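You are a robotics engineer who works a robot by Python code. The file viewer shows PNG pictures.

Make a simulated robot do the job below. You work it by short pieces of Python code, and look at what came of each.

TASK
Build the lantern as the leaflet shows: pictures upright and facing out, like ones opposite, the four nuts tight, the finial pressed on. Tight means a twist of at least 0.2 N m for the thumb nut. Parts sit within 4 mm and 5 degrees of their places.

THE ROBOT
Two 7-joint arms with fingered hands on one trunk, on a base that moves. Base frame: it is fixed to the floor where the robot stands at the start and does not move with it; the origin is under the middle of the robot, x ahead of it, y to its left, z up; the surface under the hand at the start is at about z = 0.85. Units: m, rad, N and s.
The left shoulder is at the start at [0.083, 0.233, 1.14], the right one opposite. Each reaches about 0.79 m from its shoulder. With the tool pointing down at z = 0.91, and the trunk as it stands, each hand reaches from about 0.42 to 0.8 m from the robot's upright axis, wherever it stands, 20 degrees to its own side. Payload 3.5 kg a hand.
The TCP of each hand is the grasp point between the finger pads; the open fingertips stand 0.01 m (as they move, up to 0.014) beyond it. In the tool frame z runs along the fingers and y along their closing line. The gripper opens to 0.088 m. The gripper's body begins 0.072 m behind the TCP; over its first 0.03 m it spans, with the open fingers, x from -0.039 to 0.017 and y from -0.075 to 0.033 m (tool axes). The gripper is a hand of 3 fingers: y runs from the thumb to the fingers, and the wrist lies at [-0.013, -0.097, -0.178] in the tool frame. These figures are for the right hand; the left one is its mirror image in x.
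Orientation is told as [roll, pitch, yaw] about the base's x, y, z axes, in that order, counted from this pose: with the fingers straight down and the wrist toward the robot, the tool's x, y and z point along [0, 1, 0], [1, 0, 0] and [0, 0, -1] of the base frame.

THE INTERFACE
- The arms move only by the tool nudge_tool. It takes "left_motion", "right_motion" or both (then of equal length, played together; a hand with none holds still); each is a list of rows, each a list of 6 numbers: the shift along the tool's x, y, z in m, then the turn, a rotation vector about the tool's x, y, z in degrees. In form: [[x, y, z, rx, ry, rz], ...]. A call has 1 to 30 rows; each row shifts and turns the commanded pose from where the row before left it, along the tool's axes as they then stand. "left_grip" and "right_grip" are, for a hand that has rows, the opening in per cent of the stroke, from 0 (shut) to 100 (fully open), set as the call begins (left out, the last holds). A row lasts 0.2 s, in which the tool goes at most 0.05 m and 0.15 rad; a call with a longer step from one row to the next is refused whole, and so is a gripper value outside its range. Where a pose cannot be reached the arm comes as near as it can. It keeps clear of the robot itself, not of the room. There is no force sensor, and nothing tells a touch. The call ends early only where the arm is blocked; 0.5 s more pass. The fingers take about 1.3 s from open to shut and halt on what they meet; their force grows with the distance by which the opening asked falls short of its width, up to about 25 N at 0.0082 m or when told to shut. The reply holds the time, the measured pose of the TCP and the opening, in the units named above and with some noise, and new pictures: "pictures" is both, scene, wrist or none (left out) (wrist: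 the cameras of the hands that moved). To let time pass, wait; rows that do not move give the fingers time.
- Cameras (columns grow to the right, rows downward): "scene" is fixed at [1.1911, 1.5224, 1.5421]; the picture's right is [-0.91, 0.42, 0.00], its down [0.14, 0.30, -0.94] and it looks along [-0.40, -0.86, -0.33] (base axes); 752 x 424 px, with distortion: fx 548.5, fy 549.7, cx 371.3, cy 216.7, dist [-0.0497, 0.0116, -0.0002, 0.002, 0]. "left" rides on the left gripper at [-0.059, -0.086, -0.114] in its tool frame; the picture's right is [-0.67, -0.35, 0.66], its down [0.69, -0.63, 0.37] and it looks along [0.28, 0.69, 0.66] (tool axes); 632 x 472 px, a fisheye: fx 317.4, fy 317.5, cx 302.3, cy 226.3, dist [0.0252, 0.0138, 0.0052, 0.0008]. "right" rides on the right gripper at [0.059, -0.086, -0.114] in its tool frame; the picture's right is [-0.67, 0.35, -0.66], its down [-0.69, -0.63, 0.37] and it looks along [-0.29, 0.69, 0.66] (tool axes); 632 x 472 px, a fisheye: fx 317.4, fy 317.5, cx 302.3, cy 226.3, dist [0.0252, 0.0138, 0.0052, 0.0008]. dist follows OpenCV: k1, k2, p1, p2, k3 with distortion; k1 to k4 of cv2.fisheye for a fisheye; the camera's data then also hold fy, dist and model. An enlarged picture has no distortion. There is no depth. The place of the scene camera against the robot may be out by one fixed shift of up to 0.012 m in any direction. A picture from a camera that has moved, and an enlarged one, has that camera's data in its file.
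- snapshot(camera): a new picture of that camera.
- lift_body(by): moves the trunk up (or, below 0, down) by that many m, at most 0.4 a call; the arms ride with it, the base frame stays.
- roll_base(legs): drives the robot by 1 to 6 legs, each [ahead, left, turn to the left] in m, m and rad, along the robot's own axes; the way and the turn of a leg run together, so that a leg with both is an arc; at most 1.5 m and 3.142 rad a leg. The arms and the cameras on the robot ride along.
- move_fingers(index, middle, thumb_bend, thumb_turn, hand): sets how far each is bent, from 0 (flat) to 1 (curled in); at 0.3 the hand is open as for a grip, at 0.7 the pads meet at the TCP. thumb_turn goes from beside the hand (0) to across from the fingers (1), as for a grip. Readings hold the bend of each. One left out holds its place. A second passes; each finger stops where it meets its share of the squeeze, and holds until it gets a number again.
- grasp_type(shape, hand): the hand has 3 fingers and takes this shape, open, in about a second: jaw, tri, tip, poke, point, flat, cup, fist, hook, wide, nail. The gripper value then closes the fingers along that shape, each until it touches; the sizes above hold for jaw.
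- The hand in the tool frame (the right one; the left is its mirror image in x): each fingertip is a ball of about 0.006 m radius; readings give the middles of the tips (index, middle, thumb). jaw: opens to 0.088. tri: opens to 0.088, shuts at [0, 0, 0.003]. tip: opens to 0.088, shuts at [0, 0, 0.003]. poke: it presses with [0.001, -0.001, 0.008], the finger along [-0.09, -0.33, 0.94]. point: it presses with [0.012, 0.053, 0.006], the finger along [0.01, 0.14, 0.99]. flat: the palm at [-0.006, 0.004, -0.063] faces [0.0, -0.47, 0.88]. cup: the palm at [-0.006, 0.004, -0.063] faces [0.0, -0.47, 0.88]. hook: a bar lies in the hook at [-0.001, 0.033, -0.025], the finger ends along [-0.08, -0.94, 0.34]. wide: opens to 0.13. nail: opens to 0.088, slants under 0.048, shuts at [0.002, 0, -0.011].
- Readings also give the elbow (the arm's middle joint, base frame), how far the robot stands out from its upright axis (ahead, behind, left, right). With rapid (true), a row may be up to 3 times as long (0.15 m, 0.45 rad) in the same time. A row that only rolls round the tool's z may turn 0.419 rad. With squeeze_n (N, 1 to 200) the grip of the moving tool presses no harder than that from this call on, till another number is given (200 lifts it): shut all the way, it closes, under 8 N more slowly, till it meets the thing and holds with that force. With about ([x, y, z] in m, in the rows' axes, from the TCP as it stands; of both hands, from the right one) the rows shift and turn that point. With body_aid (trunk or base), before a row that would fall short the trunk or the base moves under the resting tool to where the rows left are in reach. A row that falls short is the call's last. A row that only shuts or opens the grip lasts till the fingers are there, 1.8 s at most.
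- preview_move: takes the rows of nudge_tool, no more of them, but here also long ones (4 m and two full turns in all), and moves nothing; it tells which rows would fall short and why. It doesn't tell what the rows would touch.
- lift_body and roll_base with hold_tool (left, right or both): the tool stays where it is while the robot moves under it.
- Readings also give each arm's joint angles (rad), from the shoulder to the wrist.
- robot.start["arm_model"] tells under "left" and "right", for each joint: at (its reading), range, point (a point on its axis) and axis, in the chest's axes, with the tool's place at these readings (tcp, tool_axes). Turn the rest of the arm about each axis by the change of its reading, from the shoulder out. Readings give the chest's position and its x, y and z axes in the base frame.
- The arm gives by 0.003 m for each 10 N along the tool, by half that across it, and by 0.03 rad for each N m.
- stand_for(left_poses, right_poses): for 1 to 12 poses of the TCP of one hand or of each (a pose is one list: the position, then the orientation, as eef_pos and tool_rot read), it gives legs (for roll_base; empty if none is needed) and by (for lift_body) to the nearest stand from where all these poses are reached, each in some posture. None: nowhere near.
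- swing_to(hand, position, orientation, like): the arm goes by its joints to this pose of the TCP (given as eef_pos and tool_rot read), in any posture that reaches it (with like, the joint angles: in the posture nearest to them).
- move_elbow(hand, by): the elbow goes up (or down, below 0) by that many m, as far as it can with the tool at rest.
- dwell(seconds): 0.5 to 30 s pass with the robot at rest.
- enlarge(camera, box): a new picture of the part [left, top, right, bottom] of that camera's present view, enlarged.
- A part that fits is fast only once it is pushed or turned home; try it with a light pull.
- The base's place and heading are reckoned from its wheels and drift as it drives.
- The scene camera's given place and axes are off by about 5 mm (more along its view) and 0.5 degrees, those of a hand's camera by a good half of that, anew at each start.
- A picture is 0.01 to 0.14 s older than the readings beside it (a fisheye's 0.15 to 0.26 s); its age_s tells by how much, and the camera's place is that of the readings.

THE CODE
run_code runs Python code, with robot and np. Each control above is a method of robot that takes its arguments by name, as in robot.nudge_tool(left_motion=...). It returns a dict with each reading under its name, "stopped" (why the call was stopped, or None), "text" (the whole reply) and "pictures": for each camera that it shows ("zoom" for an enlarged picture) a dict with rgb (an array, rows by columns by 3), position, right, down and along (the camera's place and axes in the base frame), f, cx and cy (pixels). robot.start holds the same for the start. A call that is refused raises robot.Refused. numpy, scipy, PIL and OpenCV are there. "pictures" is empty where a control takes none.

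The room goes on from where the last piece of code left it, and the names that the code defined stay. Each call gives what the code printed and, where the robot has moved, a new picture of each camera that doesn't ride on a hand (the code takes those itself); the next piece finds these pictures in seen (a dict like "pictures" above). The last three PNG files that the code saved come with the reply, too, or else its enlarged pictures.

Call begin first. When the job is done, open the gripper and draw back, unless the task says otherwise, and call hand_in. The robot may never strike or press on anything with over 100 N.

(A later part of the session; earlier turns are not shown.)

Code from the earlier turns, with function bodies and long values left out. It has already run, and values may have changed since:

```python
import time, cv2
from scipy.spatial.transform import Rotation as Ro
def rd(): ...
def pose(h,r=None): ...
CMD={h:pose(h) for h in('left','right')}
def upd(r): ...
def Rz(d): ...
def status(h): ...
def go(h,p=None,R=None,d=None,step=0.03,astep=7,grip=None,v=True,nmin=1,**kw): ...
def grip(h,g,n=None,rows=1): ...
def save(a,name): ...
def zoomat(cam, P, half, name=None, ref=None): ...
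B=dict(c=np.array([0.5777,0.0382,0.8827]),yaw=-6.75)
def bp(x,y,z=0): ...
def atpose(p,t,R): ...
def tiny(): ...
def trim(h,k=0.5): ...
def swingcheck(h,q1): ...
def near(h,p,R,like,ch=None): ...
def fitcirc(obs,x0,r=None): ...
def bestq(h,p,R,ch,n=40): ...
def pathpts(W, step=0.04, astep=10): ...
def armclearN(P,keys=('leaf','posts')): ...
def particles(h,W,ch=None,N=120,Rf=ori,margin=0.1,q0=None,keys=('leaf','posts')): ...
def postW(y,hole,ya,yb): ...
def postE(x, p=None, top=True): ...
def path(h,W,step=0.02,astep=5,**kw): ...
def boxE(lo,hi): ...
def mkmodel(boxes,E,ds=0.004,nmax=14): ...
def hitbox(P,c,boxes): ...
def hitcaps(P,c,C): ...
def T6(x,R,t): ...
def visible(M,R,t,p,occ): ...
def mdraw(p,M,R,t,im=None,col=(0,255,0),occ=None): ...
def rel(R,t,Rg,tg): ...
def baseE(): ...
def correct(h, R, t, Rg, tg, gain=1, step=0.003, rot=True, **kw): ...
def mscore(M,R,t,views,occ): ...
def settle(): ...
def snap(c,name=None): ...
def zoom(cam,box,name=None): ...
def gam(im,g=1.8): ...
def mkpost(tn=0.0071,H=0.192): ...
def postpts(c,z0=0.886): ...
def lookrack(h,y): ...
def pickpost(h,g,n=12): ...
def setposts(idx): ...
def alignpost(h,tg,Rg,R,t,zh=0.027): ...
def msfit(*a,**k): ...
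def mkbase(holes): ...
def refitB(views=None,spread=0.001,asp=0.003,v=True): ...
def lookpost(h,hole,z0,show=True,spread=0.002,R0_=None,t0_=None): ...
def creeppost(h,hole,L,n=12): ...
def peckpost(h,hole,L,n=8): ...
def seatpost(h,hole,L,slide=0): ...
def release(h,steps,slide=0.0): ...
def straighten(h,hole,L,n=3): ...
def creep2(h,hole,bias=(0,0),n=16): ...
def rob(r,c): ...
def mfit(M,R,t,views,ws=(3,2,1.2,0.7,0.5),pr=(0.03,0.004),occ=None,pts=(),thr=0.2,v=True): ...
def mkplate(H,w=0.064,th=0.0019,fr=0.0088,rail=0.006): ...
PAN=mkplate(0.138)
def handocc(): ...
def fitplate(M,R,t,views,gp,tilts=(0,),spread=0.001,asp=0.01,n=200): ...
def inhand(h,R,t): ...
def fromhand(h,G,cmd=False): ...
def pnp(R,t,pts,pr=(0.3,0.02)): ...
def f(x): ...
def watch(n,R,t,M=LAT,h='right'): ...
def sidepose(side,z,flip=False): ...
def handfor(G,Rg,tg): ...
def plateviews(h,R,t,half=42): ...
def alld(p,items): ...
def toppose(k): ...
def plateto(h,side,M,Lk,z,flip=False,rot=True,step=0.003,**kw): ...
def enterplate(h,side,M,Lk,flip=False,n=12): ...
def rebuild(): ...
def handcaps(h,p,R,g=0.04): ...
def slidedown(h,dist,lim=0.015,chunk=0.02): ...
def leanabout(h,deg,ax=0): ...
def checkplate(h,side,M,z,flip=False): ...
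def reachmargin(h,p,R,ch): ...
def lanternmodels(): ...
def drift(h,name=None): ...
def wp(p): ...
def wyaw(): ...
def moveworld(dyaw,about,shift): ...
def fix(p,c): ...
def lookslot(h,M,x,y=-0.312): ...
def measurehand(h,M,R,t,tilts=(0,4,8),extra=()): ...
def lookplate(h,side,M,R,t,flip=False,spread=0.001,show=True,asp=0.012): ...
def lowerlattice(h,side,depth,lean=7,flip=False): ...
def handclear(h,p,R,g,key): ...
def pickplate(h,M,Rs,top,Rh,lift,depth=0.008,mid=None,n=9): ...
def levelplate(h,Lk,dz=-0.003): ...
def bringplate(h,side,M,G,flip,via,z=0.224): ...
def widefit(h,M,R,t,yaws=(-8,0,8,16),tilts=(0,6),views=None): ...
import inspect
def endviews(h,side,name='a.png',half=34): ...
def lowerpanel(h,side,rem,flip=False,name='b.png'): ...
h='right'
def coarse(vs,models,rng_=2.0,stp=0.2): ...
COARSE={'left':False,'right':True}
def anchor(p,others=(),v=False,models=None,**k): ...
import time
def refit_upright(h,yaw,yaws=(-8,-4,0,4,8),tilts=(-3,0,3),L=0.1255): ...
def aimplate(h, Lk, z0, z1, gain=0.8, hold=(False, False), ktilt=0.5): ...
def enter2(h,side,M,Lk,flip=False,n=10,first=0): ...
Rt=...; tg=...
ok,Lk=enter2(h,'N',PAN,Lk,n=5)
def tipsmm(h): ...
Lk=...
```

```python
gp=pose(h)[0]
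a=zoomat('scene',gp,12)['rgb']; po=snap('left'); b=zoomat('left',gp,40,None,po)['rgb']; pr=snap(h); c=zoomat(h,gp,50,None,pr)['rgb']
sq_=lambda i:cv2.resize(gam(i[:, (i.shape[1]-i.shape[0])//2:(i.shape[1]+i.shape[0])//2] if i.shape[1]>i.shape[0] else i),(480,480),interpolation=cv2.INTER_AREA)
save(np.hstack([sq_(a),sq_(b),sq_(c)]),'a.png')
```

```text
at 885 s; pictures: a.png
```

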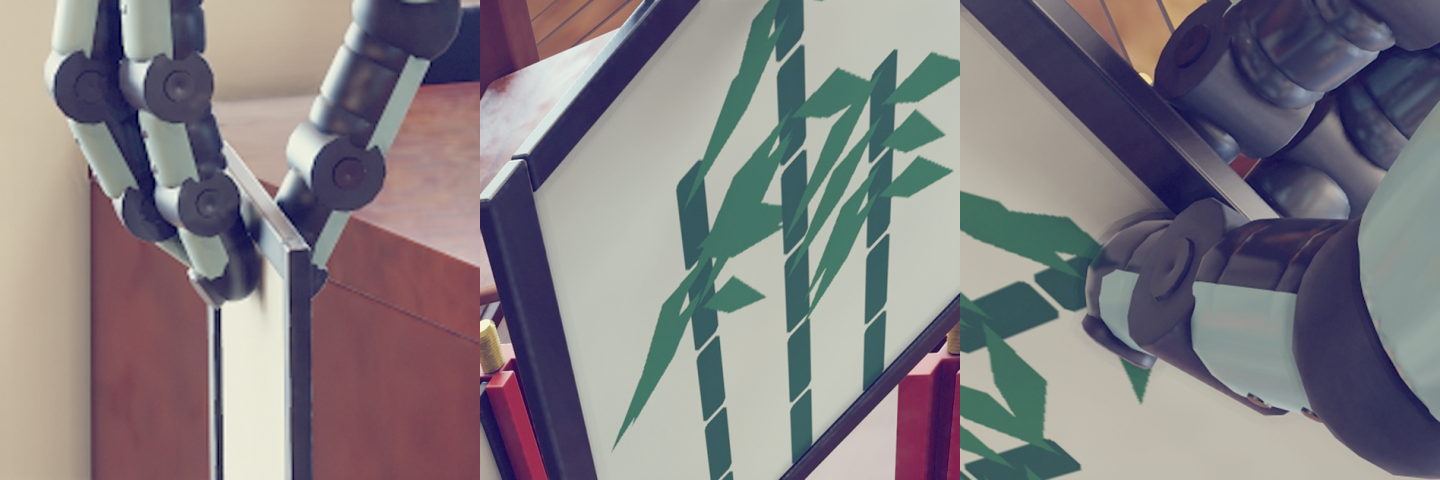

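```python
go(h,d=[0,0,0.01],step=0.004,v=False); Rb=Rz(B['yaw']+180)
def inhand(h,R,t,M=PAN,wide=False):
    pr=snap(h); z1=zoomat(h,t+R@[0,0,M['H']*0.55],125,None,pr); views=[atpose(x,*CMD[h]) for x in(pr,z1)]
    gp=CMD[h][0]+CMD[h][1]@[0,0,0.003]; occ=handocc(); M2=dict(M); c=R.T@(gp-t); M2['P']=M['P']-c; M2['boxes']=[(a-c,b-c) for a,b in M['boxes']]; best=None
    for y in((-6,-3,0,3,6) if wide else (-2.5,0,2.5)):
        r,tt=msfit(M2,Rz(y)@R,gp,views,spread=0.0008,aspread=0.018,n=200,top=1,pr=(0.08,0.004),occ=occ); s=mscore(M2,r,tt,views,occ)
        if best is None or s>best[0]: best=(s,r,tt-r@c)
    return best
def twitchtest(R,t,n=6):
    for i in range(n):
        dz=0.002*(-1)**i; go(h,d=[0,0,dz],step=0.002,v=False); s,R,t=inhand(h,R,t+[0,0,dz])
        print('  ',rd()['t'],round(s,2),np.degrees(Ro.from_matrix(Rb.T@R).as_rotvec()).round(1),((t-CMD[h][0])*1e3).round(1),(np.array(rd()[h+'_fingertips'])[:,1]*1000).round(1))
    return R,t
grip(h,0,n=7); upd(robot.dwell(seconds=1))
R,t,G=refit_upright(h,169)
R,t=twitchtest(R,t,8); tiny()
```

```text
right pos [0.506  0.0522 1.2433] rpy [  0.6  -3.8 -16.7] err_mm [ 0.6 -0.4 -0.1] aerr [0.1 0.  0.1] w 0.0 [0.7, 0.7, 0.7, 1.0]
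score 1.37 in hand [ 10.3  -5.2 126.7] world rot [ -7.   -4.8 165.9]
   888.8 1.38 [-3.8  3.5 -2.3] [  10.1    9.2 -127.9] [ 5.2  5.5 -6.9]
   889.7 1.38 [-3.8  3.5 -2.3] [  10.1    9.2 -127.9] [ 5.2  5.5 -6.9]
   890.6 1.37 [-3.8  3.5 -2.3] [  10.1    9.3 -127.9] [ 5.2  5.5 -6.9]
   891.6 1.37 [-3.8  3.4 -2.3] [  10.1    9.2 -127.9] [ 5.2  5.5 -6.9]
   892.7 1.37 [-3.8  3.5 -2.3] [  10.1    9.2 -127.8] [ 5.2  5.5 -6.9]
   893.6 1.37 [-3.8  3.5 -2.3] [  10.1    9.2 -127.9] [ 5.2  5.5 -6.9]
   894.8 1.36 [-3.9  3.4 -2.4] [  10.1    9.3 -128. ] [ 5.2  5.5 -6.9]
   895.9 1.36 [-3.   3.6 -2.5] [   9.8    7.5 -127.8] [ 5.2  5.5 -7.7]
at 896 s; pictures: scene, a.png, t.png
```

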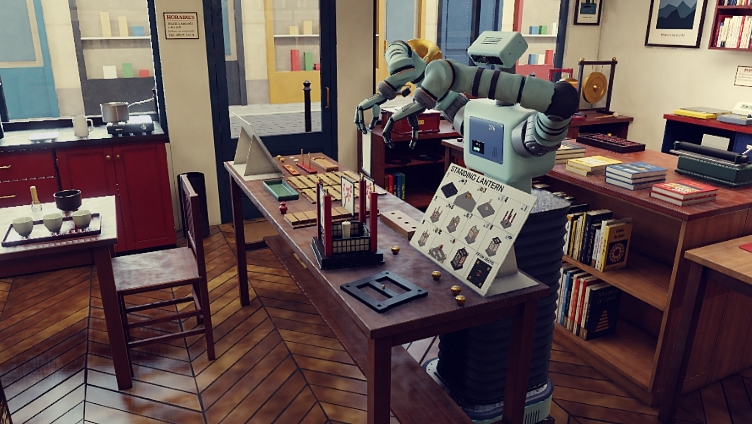

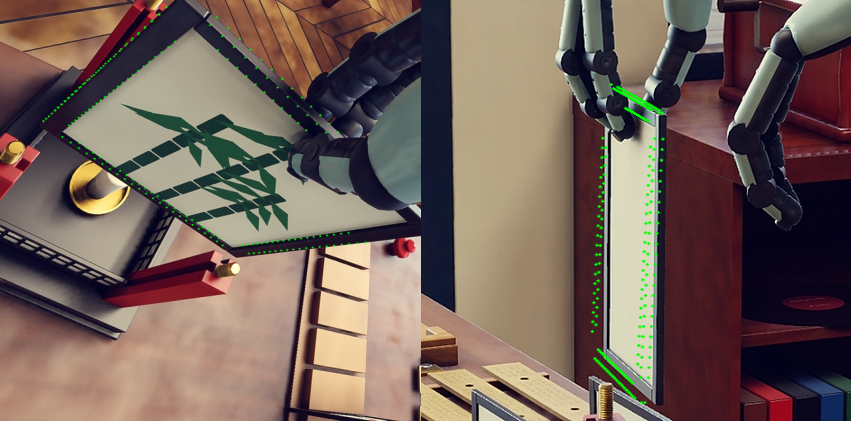

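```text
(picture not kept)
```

```python
Lk=lookplate(h,'N',PAN,R,t,False,spread=0.003,asp=0.025)
for i in range(3):
    Rt,tg=aimplate(h,Lk,22,25,gain=0.9,ktilt=0.9); Lk=lookplate(h,'N',PAN,Rt,tg,False,spread=0.0015,asp=0.018)
    if abs(Lk['e'][:,1].mean())<1.0 and np.abs(Lk['e'][:,0]).max()<1.5: break
else: raise SystemExit
Rt,tg=aimplate(h,Lk,3,7); Lk=lookplate(h,'N',PAN,Rt,tg,False,spread=0.0015,asp=0.018); print(tipsmm(h))
```

```text
coarse [0.36 0.14 0.16] [ 2.7  0.9 -0.6] 1.42 0.62  ends(n,along,up) [-2.8 -2.4 37.3] [-7.6 -2.1 43.3] rot [-2.6  2.2 -2.2] span 140.1
  coarse [ 0.11  0.32 -0.01] [ 1.1  2.1 -0.8] 1.44 0.87  ends(n,along,up) [ 1.2 -0.3 23.8] [ 0.9 -0.3 26.1] rot [-1.   0.  -0.1] span 140.2
  coarse [0.69 0.29 0.62] [1.8 0.1 0.1] 1.21 0.67  ends(n,along,up) [2.1 1.2 4.1] [-3.5  1.4  9.4] rot [-2.4  0.6 -2.5] span 140.8
[[8.3, 6.3, 3.9], [-7.1, 5.5, 2.9], [0.5, -6.9, 3.4]]
at 901 s; pictures: scene, a.png
```

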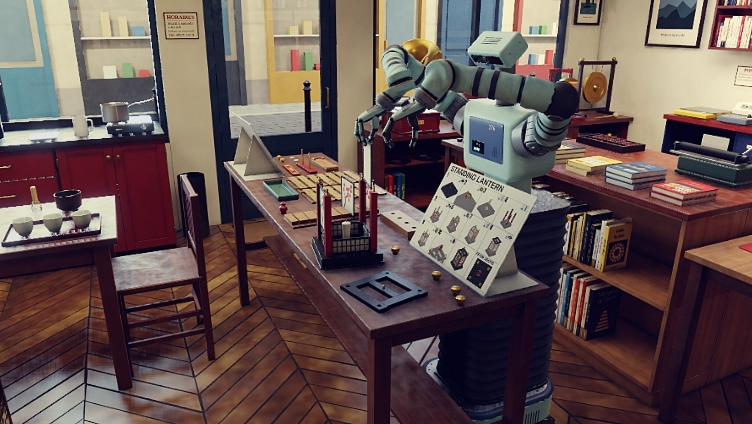

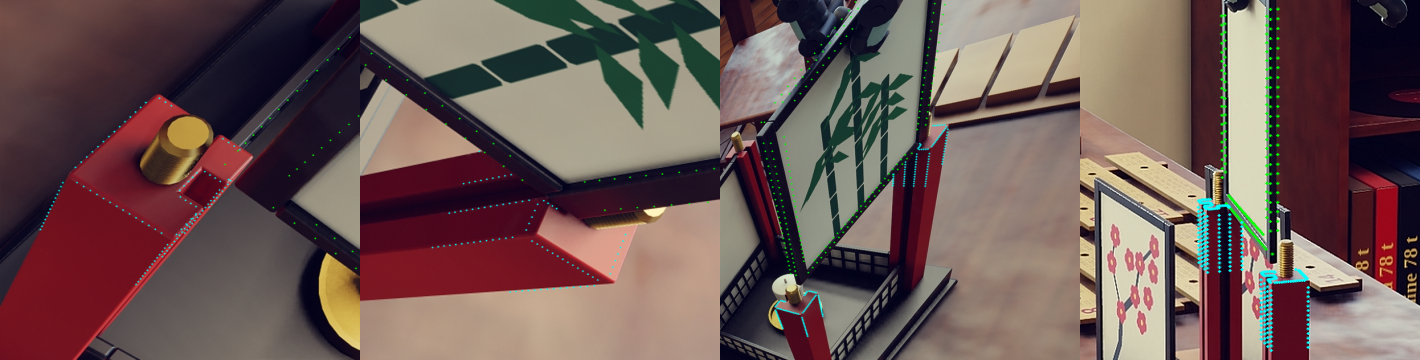

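```python
def pinchfit(h,M,R,t,views,occ,wide=1.0):
    gp=t+R@(R.T@(pose(h)[0]+pose(h)[1]@[0,0,0.003]-t)*[0,1,1]); M2=dict(M); c=R.T@(gp-t); M2['P']=M['P']-c; M2['boxes']=[(a-c,b-c) for a,b in M['boxes']]; res=[]
    for y in np.array([-5,-2.5,0,2.5,5])*wide:
        r,tt=msfit(M2,Rz(y)@R,gp,views,spread=0.0009*wide,aspread=0.02*wide,n=250,top=1,pr=(0.08,0.004),occ=occ); res.append((mscore(M2,r,tt,views,occ),r,tt-r@c))
    s,R,t=max(res,key=lambda x:x[0]); R2,t2=msfit(M,R,t,views,spread=0.0008,aspread=0.008,n=200,top=2,pr=(0.05,0.004),occ=occ); s2=mscore(M,R2,t2,views,occ)
    if s2>s: s,R,t=s2,R2,t2
    print(' s',round(float(s),2),end=''); return R,t
src=inspect.getsource(lookplate).replace("R,t=msfit(M,R,t,vs+[z2]+ex,spread=spread,aspread=asp,n=300,top=3,pr=(0.05,0.004),occ=occ)","R,t=pinchfit(h,M,R,t,vs+[z2]+ex,occ,wide=1.0 if spread<0.0019 else 1.5)")
LPSRC=src; exec(src)
t0=time.time(); Lk=lookplate(h,'N',PAN,Lk['R'],Lk['t'],False,spread=0.002); print(time.time()-t0)
```

```text
coarse [0.73 0.24 0.65] [1.5 0.  0.3] 1.21 0.66 s 1.14  ends(n,along,up) [1.2 5.2 8.2] [-4.6  5.3  7.3] rot [ 0.4  0.8 -2.6] span 140.9
19.648762464523315
at 901 s; pictures: a.png
```

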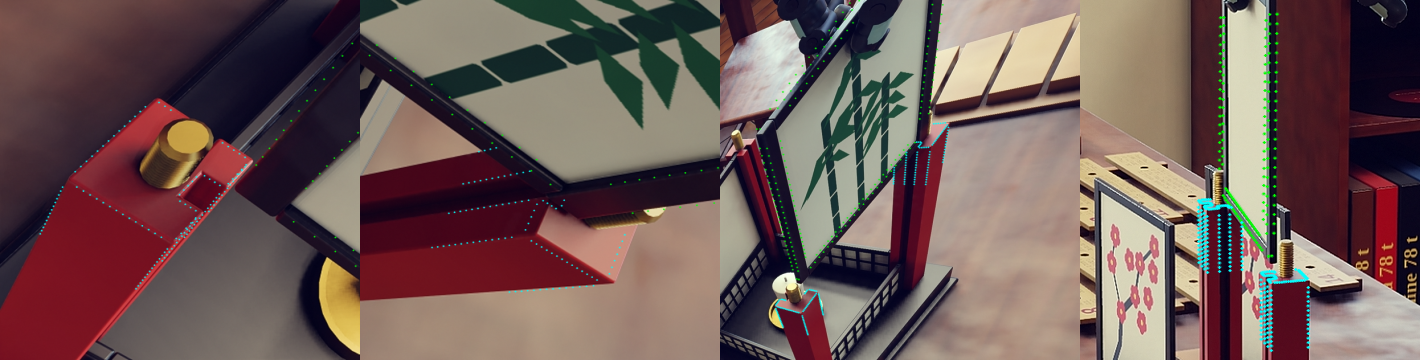

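```python
go(h,d=[0,0,0.016],step=0.002,v=False); upd(robot.dwell(seconds=1)); print(tipsmm(h))
Lk=lookplate(h,'N',PAN,Lk['R'],Lk['t']+[0,0,0.016],False,spread=0.002); print(tipsmm(h))
def aimplate(h,Lk,z0,z1,gain=0.8,ktilt=0.5,step=0.0012):
    e=Lk['e']; Rg=Lk['Rg']; a=Ro.from_matrix(Rg.T@Lk['R']).as_rotvec(); n=e[:,0]*(1-gain); al=e[:,1].mean()*(1-gain)
    Rt=Rg@Ro.from_rotvec([(z0-z1)/128,a[1]*(1-ktilt) if abs(a[1])>0.012 else a[1],-(n[0]-n[1])/128]).as_matrix(); tg=Lk['mid']+Rg@np.array([n.mean(),al,(z0+z1)/2])*1e-3
    dR=Rt@Lk['R'].T; pc,Rc=CMD[h]; go(h,tg+dR@(pc-Lk['t']),dR@Rc,step=step,astep=0.4,v=False,nmin=2); return Rt,tg
Rt,tg=aimplate(h,Lk,20,23,gain=0.9,ktilt=0.9); Lk=lookplate(h,'N',PAN,Rt,tg,False); print(tipsmm(h))
```

```text
[[6.9, 5.0, 4.4], [-6.7, 6.9, 3.9], [-0.4, -6.4, 2.5]]
  coarse [ 0.14  0.06 -0.37] [1.5 1.9 0.1] 1.27 0.8 s 1.3  ends(n,along,up) [ 3.7  1.  18.1] [ 4.5  1.1 22.8] rot [-2.1 -1.8  0.4] span 140.1
[[6.9, 5.0, 4.4], [-6.7, 6.9, 3.9], [-0.4, -6.4, 2.5]]
  coarse [0.35 0.16 0.17] [1.  0.9 0.5] 1.39 0.7 s 1.32  ends(n,along,up) [ 0.7  0.8 20.8] [-0.5  0.8 22.2] rot [-0.6 -0.4 -0.5] span 140.1
[[8.7, 5.1, 3.7], [-7.6, 6.0, 2.9], [0.3, -5.9, 2.3]]
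at 907 s; pictures: scene, a.png
```

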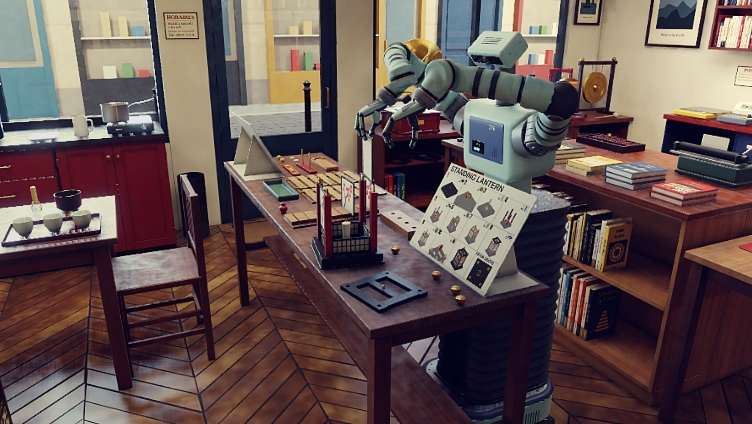

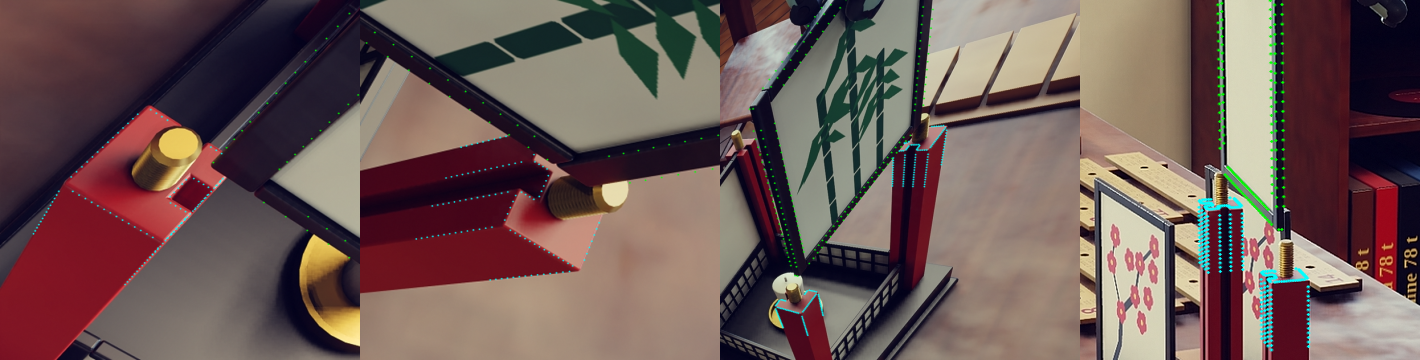

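```python
Rt,tg=aimplate(h,Lk,3,6,gain=0.7,ktilt=0,step=0.004); Lk=lookplate(h,'N',PAN,Rt,tg,False); print(tipsmm(h))
def enter2(h,side,M,Lk,flip=False,n=10):
    for i in range(n):
        e=Lk['e']; zs=e[:,2]; ns=e[:,0]; al=e[:,1].mean(); inn=(zs<-1.0)&(np.abs(ns)<1.5); first=int(zs.argmin()); o=1-first; Z=lambda a,b:(a,b) if first==0 else (b,a)
        bad=((zs<-0.8)&(np.abs(ns)>2.0)).any() or (abs(al)>3.2 and zs.min()<10)
        if bad: print('BAD'); return False,Lk
        if inn.all() and zs.max()<-2: return True,Lk
        if not inn[first]:
            if abs(ns[first])<0.7 and abs(al)<1.1 and zs[first]<3.5 and (abs(ns[o])<0.7 or (abs(ns[o])<2.5 and zs[o]-zs[first]>2.8)):
                dz=-(max(zs[o] if abs(ns[o])<0.6 and zs[o]<5 else zs[first],0)+2.4)*1e-3; print('down1',end=''); go(h,d=[0,0,dz],step=0.003,v=False); Rt,tg=Lk['R'],Lk['t']+[0,0,dz*0.9]
            else: print('aim1',end=''); Rt,tg=aimplate(h,Lk,*Z(1.5,1.5+np.clip(zs[o]-zs[first],1.5,5)),ktilt=0.3)
        else:
            if abs(ns[o])<0.75 or inn[o]:
                dz=-(max(zs[o],0)+2.6)*1e-3; print('down2',end=''); go(h,d=[0,0,dz],step=0.003,v=False); Rt,tg=Lk['R'],Lk['t']+[0,0,dz*0.9]
            else: print('aim2',end=''); Rt,tg=aimplate(h,Lk,*Z(min(zs[first],-2.5),1.3),gain=0.8,ktilt=0.2)
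        Lk=lookplate(h,side,M,Rt,tg,flip); print('      ',tipsmm(h))
    return False,Lk
ok,Lk=enter2(h,'N',PAN,Lk,n=6); print(ok)
```

```text
coarse [0.01 0.1  0.01] [ 0.8  2.  -0.4] 1.38 0.74 s 1.3  ends(n,along,up) [0.7 1.6 4.3] [-0.6  1.6  6.8] rot [-1.1 -0.  -0.6] span 140.0
[[8.7, 5.1, 3.7], [-7.6, 6.0, 2.9], [0.3, -5.9, 2.3]]
aim1  coarse [0.33 0.09 0.2 ] [1.3 0.  0.2] 1.34 0.65 s 1.3  ends(n,along,up) [0.7 1.5 0.8] [0.6 1.5 3.6] rot [-1.2 -0.3 -0. ] span 140.0
       [[8.7, 5.1, 3.7], [-7.6, 6.0, 2.9], [0.3, -5.9, 2.3]]
aim1  coarse [ 0.81  0.19 -0.21] [ 2.6 -0.4  0.3] 1.32 0.67 s 1.2  ends(n,along,up) [ 0.  -0.8  0.8] [-2.  -0.7  4.9] rot [-1.8 -0.2 -0.9] span 140.0
       [[8.7, 5.1, 3.7], [-7.6, 6.0, 2.9], [0.3, -5.9, 2.3]]
down1  coarse [0.34 0.01 0.34] [ 0.8  0.9 -1.1] 1.27 0.66 s 1.26  ends(n,along,up) [ 0.3  1.2 -1.8] [-1.1  1.2 -0.3] rot [-0.7 -0.2 -0.6] span 139.8
       [[7.1, 5.1, 4.7], [-7.6, 6.0, 2.9], [-0.3, -6.8, 2.9]]
aim2  coarse [0.4  0.02 0.22] [1.4 1.  1.9] 1.18 0.57 s 1.11  ends(n,along,up) [ 0.5 -2.  -3.1] [ 2.2 -1.9  2.2] rot [-2.4 -0.2  0.8] span 140.0
       [[7.1, 5.1, 4.7], [-7.0, 6.7, 2.7], [-0.3, -6.1, 3.2]]
aim2  coarse [ 0.39  0.03 -0.12] [ 0.1  0.1 -0.8] 1.35 0.88 s 1.32  ends(n,along,up) [ 0.4 -2.2 -3.5] [ 1.1 -2.   2. ] rot [-2.5 -0.7  0.3] span 140.1
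       [[7.1, 5.1, 4.7], [-7.0, 6.7, 2.7], [-0.3, -6.1, 3.2]]
aim2  coarse [ 0.24 -0.18 -0.04] [ 1.5  1.1 -1. ] 1.37 0.57 s 1.32  ends(n,along,up) [ 0.2 -1.  -4. ] [-2.9 -0.8  1.6] rot [-2.5  0.2 -1.4] span 140.0
       [[7.1, 5.1, 4.7], [-8.3, 6.9, 4.2], [-0.3, -6.1, 3.2]]
False
at 916 s; pictures: scene, a.png
```

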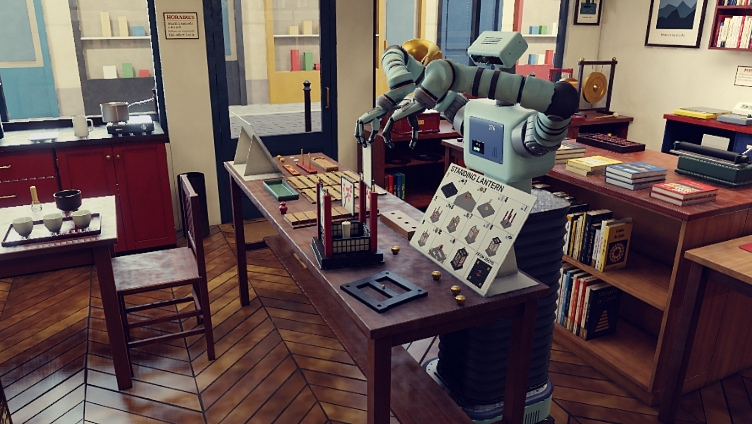

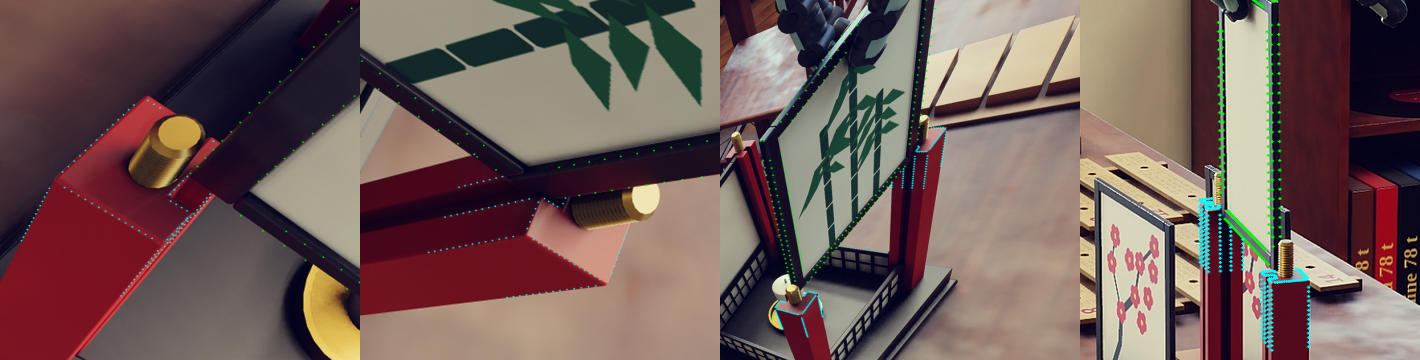

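```python
ok,Lk=enter2(h,'N',PAN,Lk,n=7); print(ok)
```

```text
aim2  coarse [ 0.01  0.03 -0.16] [ 2.1  2.  -0.6] 1.34 0.62 s 1.33  ends(n,along,up) [ 0.2 -0.6 -3.9] [ 2.7 -0.4  1.9] rot [-2.6 -0.6  1.1] span 139.9
       [[7.1, 5.1, 4.7], [-8.3, 6.9, 4.2], [-0.8, -6.0, 2.1]]
aim2  coarse [0.73 0.09 0.41] [ 0.8 -0.   0.1] 1.27 0.6 s 1.25  ends(n,along,up) [ 0.7 -0.  -4.5] [1.1 0.1 0.9] rot [-2.4 -0.7  0.2] span 139.9
       [[7.1, 5.1, 4.7], [-8.3, 6.9, 4.2], [-0.8, -6.0, 2.1]]
aim2  coarse [ 0.29  0.18 -0.11] [ 2.1  0.5 -0.7] 1.35 0.63 s 1.26  ends(n,along,up) [ 0.5  0.3 -3.4] [1.  0.4 1.9] rot [-2.4 -0.7  0.3] span 139.9
       [[7.1, 5.1, 4.7], [-8.3, 6.9, 4.2], [-0.8, -6.0, 2.1]]
aim2  coarse [0.48 0.2  0.18] [1.4 0.  0.8] 1.34 0.61 s 1.29  ends(n,along,up) [-0.8 -0.1 -5.3] [-1.7  0.   0.5] rot [-2.6 -0.8 -0.4] span 139.8
       [[7.1, 5.1, 4.7], [-7.5, 6.1, 2.6], [0.2, -6.4, 2.8]]
aim2  coarse [ 0.25 -0.19  0.69] [-0.4 -0.   0.9] 1.18 0.65 s 1.11  ends(n,along,up) [-2.8  1.7 -4.1] [-2.2  1.8  1.2] rot [-2.4  0.5  0.2] span 140.9
       [[7.1, 5.1, 4.7], [-7.5, 6.1, 2.6], [0.2, -6.4, 2.8]]
BAD
False
at 922 s; pictures: scene, a.png
```

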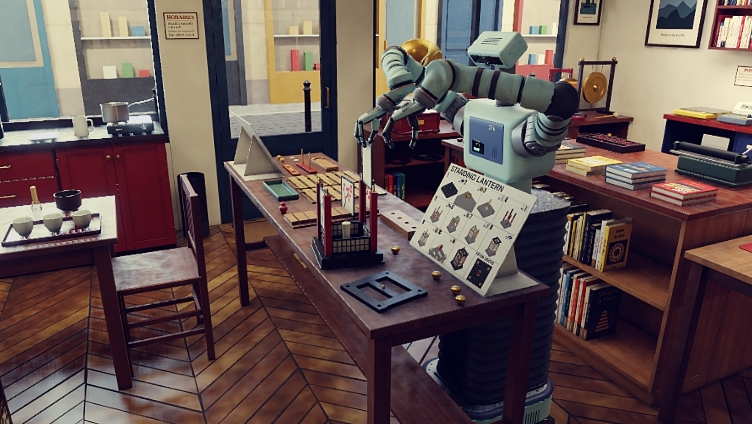

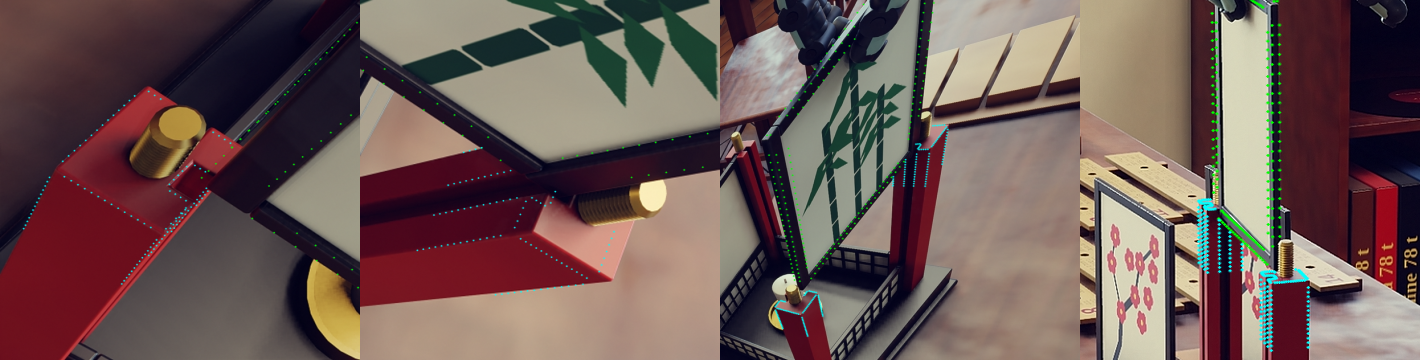

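```python
src=LPSRC.replace("T_=[mfit(PTOP,r,tt,vs+[z2]+ex,ws=(1.5,1,0.6),pr=(0.003,0.003,0.02,0.001,0.001,0.0003),occ=occ,v=False) for r,tt in tn]",
 "T_=[msfit(PTOP,r,tt,[vs[1+k],z2]+ex,spread=np.array([0.0012,0.0012,0.0003]),aspread=np.array([0.002,0.002,0.01]),n=200,top=2,pr=(0.005,0.005,0.03,0.003,0.003,0.0005),occ=occ) for k,(r,tt) in enumerate(tn)]; print(' posts',[(Rz(-B['yaw'])@(a[1]-b[1])*1e3).round(1).tolist() for a,b in zip(T_,tn)],end='')")
src=src.replace("ms=[(BASE,Rz(B['yaw']),B['c'])]+[(PTOP,r,tt) for r,tt in tn]","ms=[(BASE,Rz(B['yaw']),B['c'])]+[(PTOP,*toppose(k)) for k in HOLE]")
LPSRC2=src
exec(LPSRC2)
Lk=lookplate(h,'N',PAN,Lk['R'],Lk['t'],False); endviews(h,'N','b.png')
```

```text
coarse [-0.09  0.06  0.2 ] [ 2.   1.6 -1. ] 1.24 0.7 posts [[-0.1, -0.0, -0.9], [0.4, -1.1, 1.2]] s 1.21  ends(n,along,up) [-1.4  0.9 -4.3] [-1.6  1.   0.5] rot [-2.1 -0.  -0.1] span 141.1
at 922 s; pictures: a.png, b.png
```

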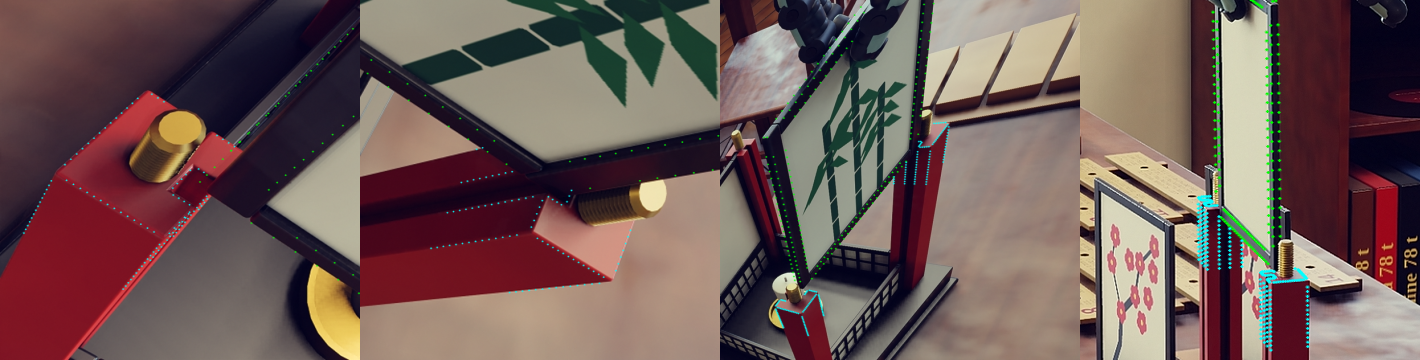

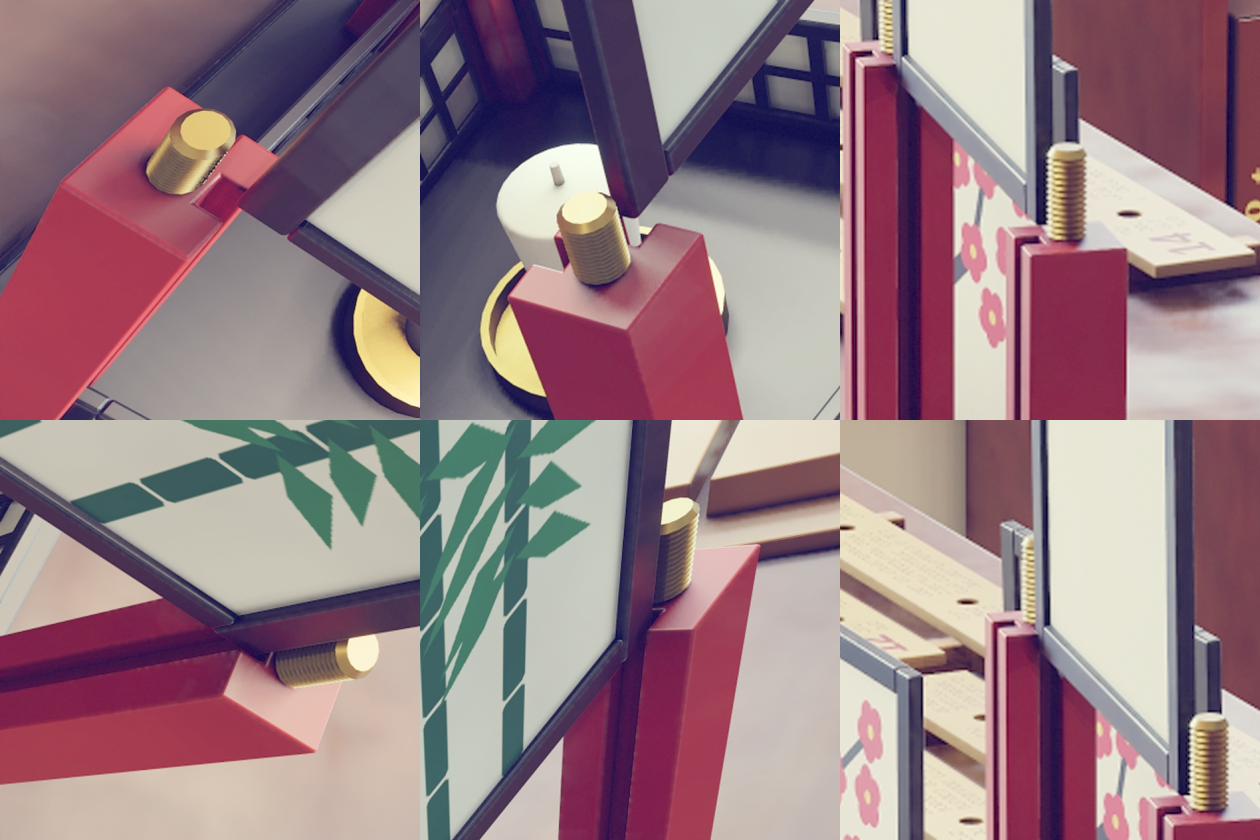

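```python
Rg=Lk['Rg']; d=Rg@np.array([0.0008,-0.002,0.0005])
go(h,d=d,step=0.001,v=False); Lk=lookplate(h,'N',PAN,Lk['R'],Lk['t']+d,False); print(tipsmm(h))
```

```text
coarse [ 0.55 -0.21 -0.08] [ 1.5 -0.3 -1.4] 1.33 0.64 posts [[-0.4, 0.0, -1.1], [0.3, -0.6, -0.8]] s 1.3  ends(n,along,up) [ 0.   1.3 -2.7] [-1.4  1.3  0.8] rot [-1.6  0.3 -0.6] span 140.6
[[7.1, 5.1, 4.7], [-7.5, 6.1, 2.6], [-0.2, -7.1, 3.1]]
at 924 s; pictures: scene, a.png
```

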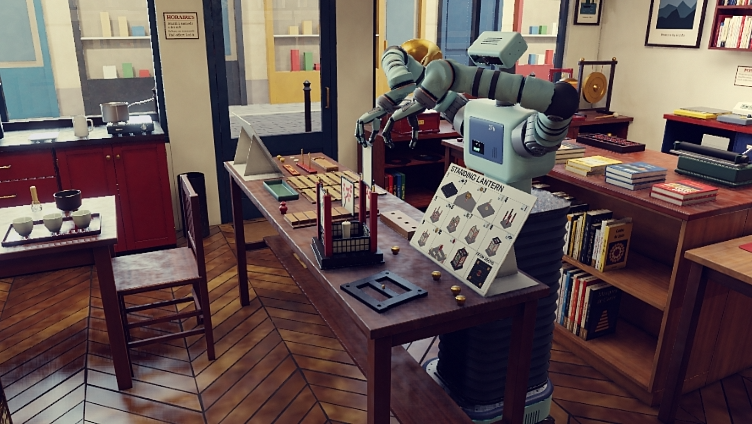

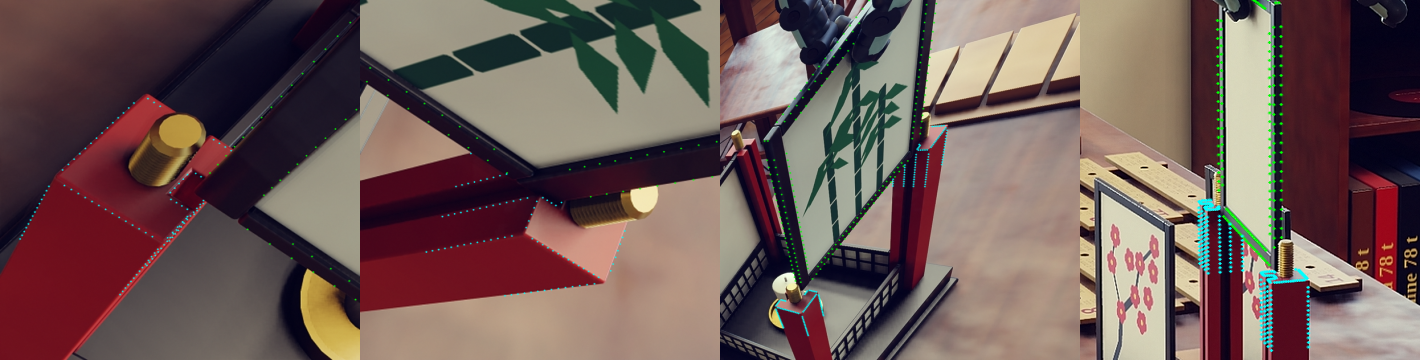

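```python
ok,Lk=enter2(h,'N',PAN,Lk,n=6); print(ok)
```

```text
aim2  coarse [0.19 0.16 0.05] [ 1.9  1.8 -0.5] 1.39 0.62 posts [[-0.4, -0.0, -1.1], [0.2, -0.3, -0.6]] s 1.3  ends(n,along,up) [-0.1  0.6 -1.1] [-1.7  0.6  1.9] rot [-1.3  0.8 -0.7] span 140.3
       [[7.1, 5.1, 4.7], [-7.5, 6.1, 2.6], [-0.2, -7.1, 3.1]]
aim2  coarse [ 0.01 -0.21 -0.05] [ 0.8  1.6 -1.2] 1.39 0.67 posts [[-0.5, -0.0, -1.2], [0.2, -0.4, -0.6]] s 1.27  ends(n,along,up) [-0.6 -1.  -2.7] [-1.2 -0.9  1.2] rot [-1.8  1.  -0.3] span 140.4
       [[7.1, 5.1, 4.7], [-7.5, 6.1, 2.6], [-0.2, -7.1, 3.1]]
aim2  coarse [ 0.32 -0.04  0.34] [ 0.2  1.3 -0.5] 1.24 0.64 posts [[-0.3, -0.1, -1.1], [0.3, -0.4, -0.4]] s 1.25  ends(n,along,up) [ 0.7  0.2 -2.9] [1.  0.2 0.5] rot [-1.5  0.6  0.2] span 140.3
       [[7.1, 5.1, 4.7], [-7.5, 6.1, 2.6], [-0.2, -7.1, 3.1]]
aim2  coarse [ 0.45 -0.03  0.43] [1.2 0.5 0.1] 1.26 0.58 posts [[-0.5, -0.1, -1.3], [0.2, -0.4, -0.2]] s 1.23  ends(n,along,up) [-0.2  0.2 -3.1] [-0.2  0.3  1.3] rot [-2.   0.3 -0. ] span 140.2
       [[7.1, 5.1, 4.7], [-8.6, 7.0, 2.8], [0.5, -5.9, 2.1]]
down2  coarse [ 0.1  -0.06  0.01] [ 0.6  2.  -0.5] 1.37 0.68 posts [[-0.5, -0.0, -1.1], [0.2, -0.4, -0.6]] s 1.27  ends(n,along,up) [ 0.6 -0.  -7.9] [ 0.8  0.1 -2.9] rot [-2.2 -0.1  0.1] span 140.4
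       [[7.1, 5.1, 4.7], [-8.6, 7.0, 2.8], [0.5, -5.9, 2.1]]
True
at 929 s; pictures: scene, a.png
```

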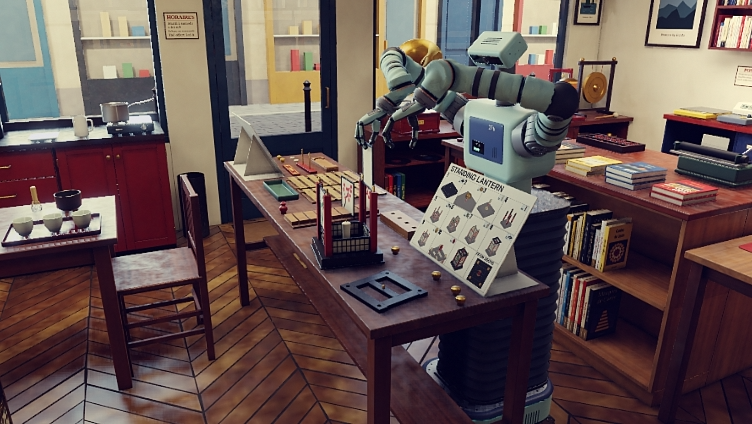

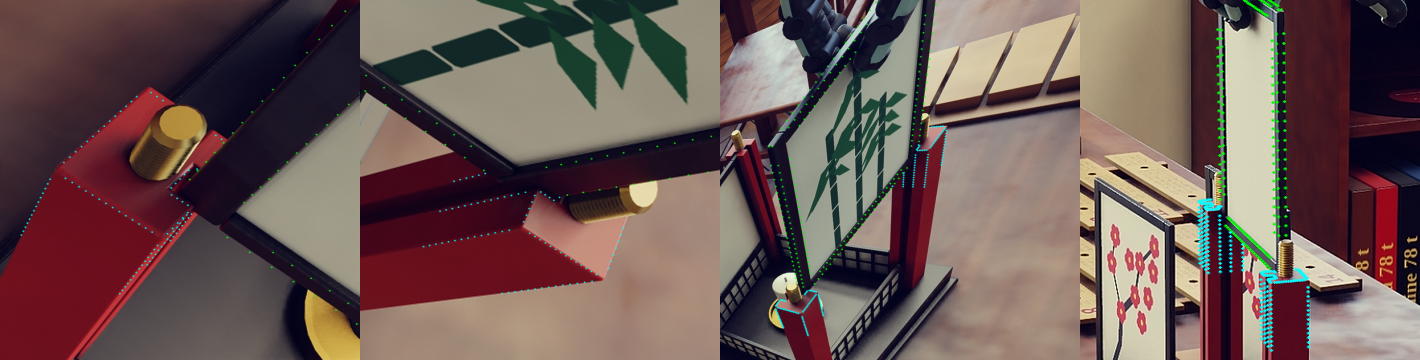

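```python
depth=levelplate(h,Lk,dz=-0.005); Lk=lookplate(h,'N',PAN,Lk['Rg'],Lk['mid']-[0,0,depth],False); endviews(h,'N','b.png'); print(status(h))
```

```text
coarse [0.83 0.06 0.21] [ 1.2 -1.1  0.1] 1.25 0.7 posts [[-2.6, -0.3, -1.2], [0.4, -0.8, -0.8]] s 1.2  ends(n,along,up) [ -0.8  -0.4 -10.3] [-0.6 -0.3 -9.6] rot [-0.3 -0.1  0.1] span 140.5
right pos [0.5063 0.0563 1.1937] rpy [ -0.8  -3.7 -13.1] err_mm [-1.7 -0.8  1.1] aerr [0.3 0.  0.2] w 0.0
at 931 s; pictures: scene, a.png, b.png
```

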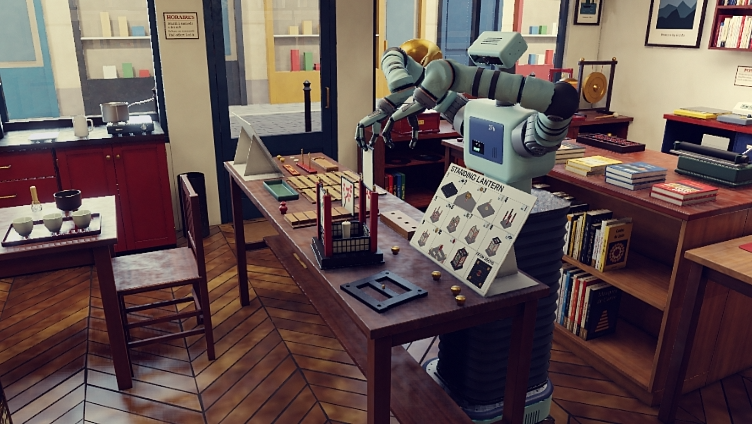

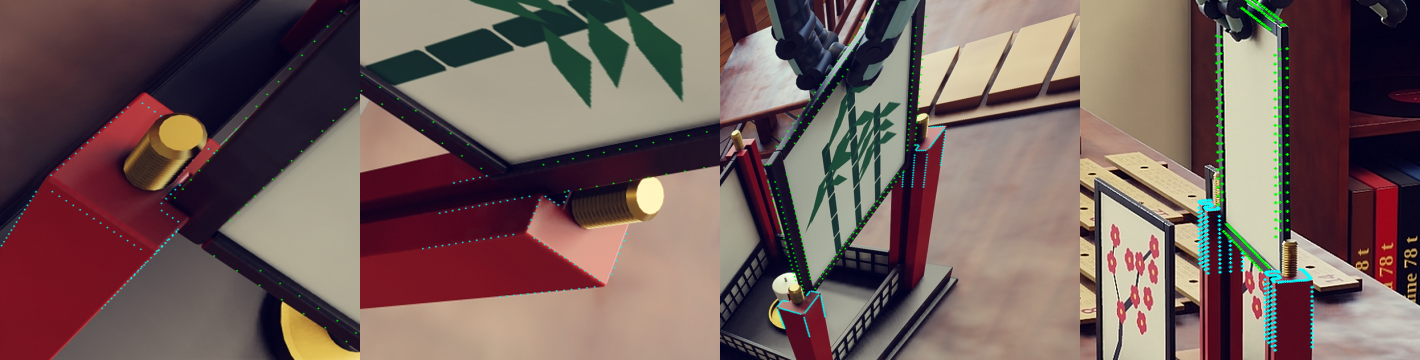

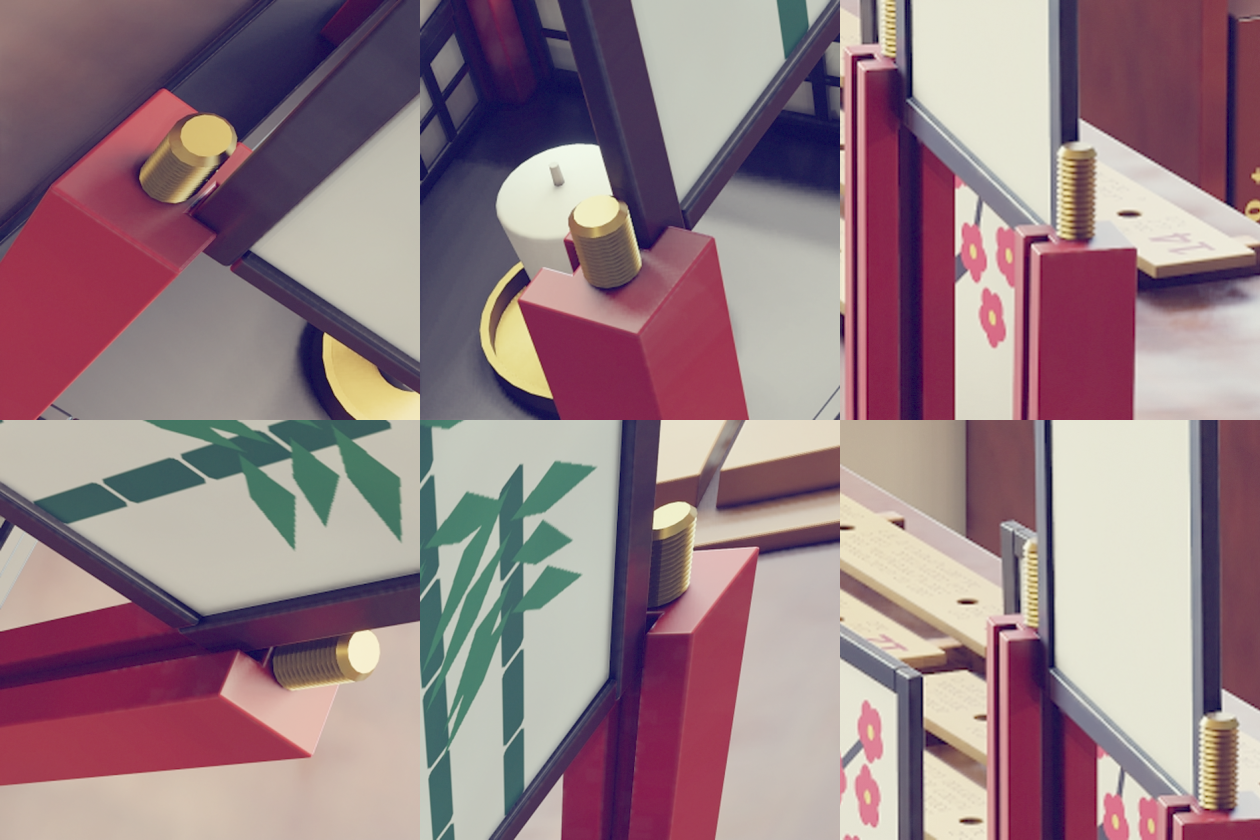

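```python
trim(h,0.6)
go(h,CMD[h][0]+Rz(B['yaw'])@[0.001,0,-0.003],Rz(-0.9)@CMD[h][1],step=0.002,v=False); depth=0.010+0.001+0.003
d=slidedown(h,0.06,chunk=0.02); print(status(h),tipsmm(h))
z2=zoomat('scene',bp(0,0,0.16),55,'b.png')
```

```text
down 0.02 lant ('f2', 0.085) err [-2.1 -0.1  0. ] base [ 0.  -0.1  0. ]
  down 0.04 lant ('f2', 0.07) err [-1.3  1.3 -0.2] base [-0.1 -0.1  0. ]
  down 0.06 lant ('f2', 0.059) err [-2.   2.6  0.4] base [-0.   0.1  0. ]
right pos [0.506  0.059  1.1307] rpy [ -1.   -3.7 -13.9] err_mm [-2.   2.6  0.4] aerr [-0.1  0.1  0.1] w 0.0 [[7.1, 5.1, 4.7], [-7.0, 6.4, 3.8], [0.1, -5.8, 3.7]]
at 937 s; pictures: scene, b.png
```

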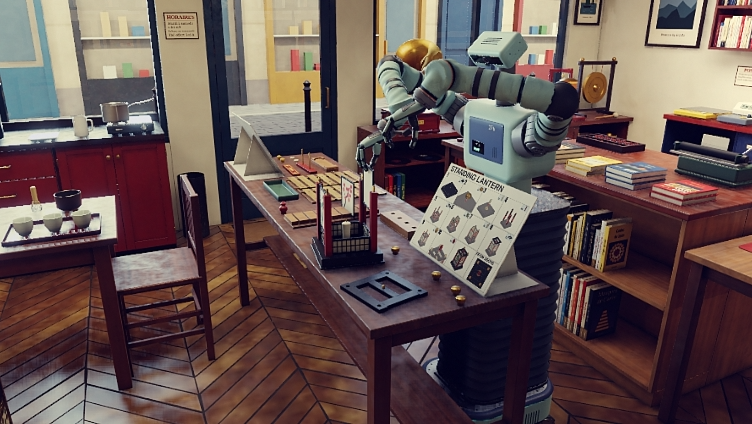

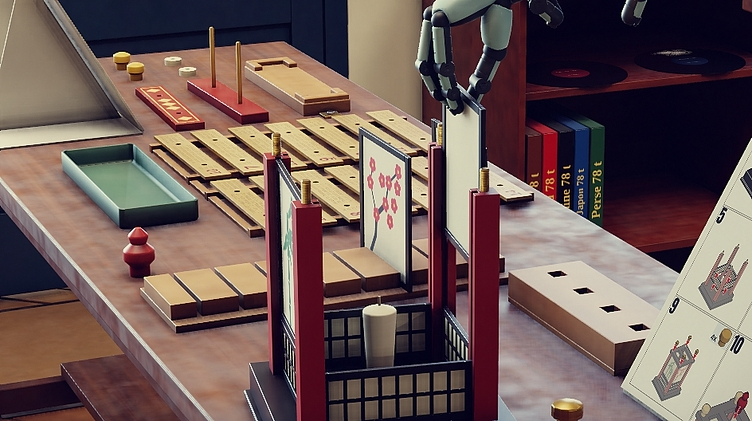

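```python
go(h,d=[0.0008,-0.0012,0],v=False); trim(h,0.3)
print(lowerpanel(h,'N',0.142-depth-d))
```

```text
down 0.02 lant ('f2', 0.046) err [-4.3  1.   1.6] base [ 0.  -0.1  0. ]
  down 0.04 lant ('f2', 0.038) err [-3.8 -0.4  0.3] base [-0. -0.  0.]
  down 0.06 lant ('f2', 0.036) err [-4.9  1.6  0.3] base [0. 0. 0.]
  down 0.066 lant ('f2', 0.035) err [-5.7  1.5  0.3] base [-0.  0.  0.]
left to slide mm 2
right pos [0.506  0.0551 1.1501] rpy [ -0.9  -3.6 -14. ] err_mm [-2.5 -0.7  0.1] aerr [0.  0.1 0. ] w 0.0154
  coarse [ 0.31 -0.03 -0.45] [ 0.  -2.   2.2] 1.2 1.09  seat (n,along,up) [ 0.1 -1.   0.7] [-0.3  0.2 -0.3]
True
at 948 s; pictures: scene, a.png, b.png
```

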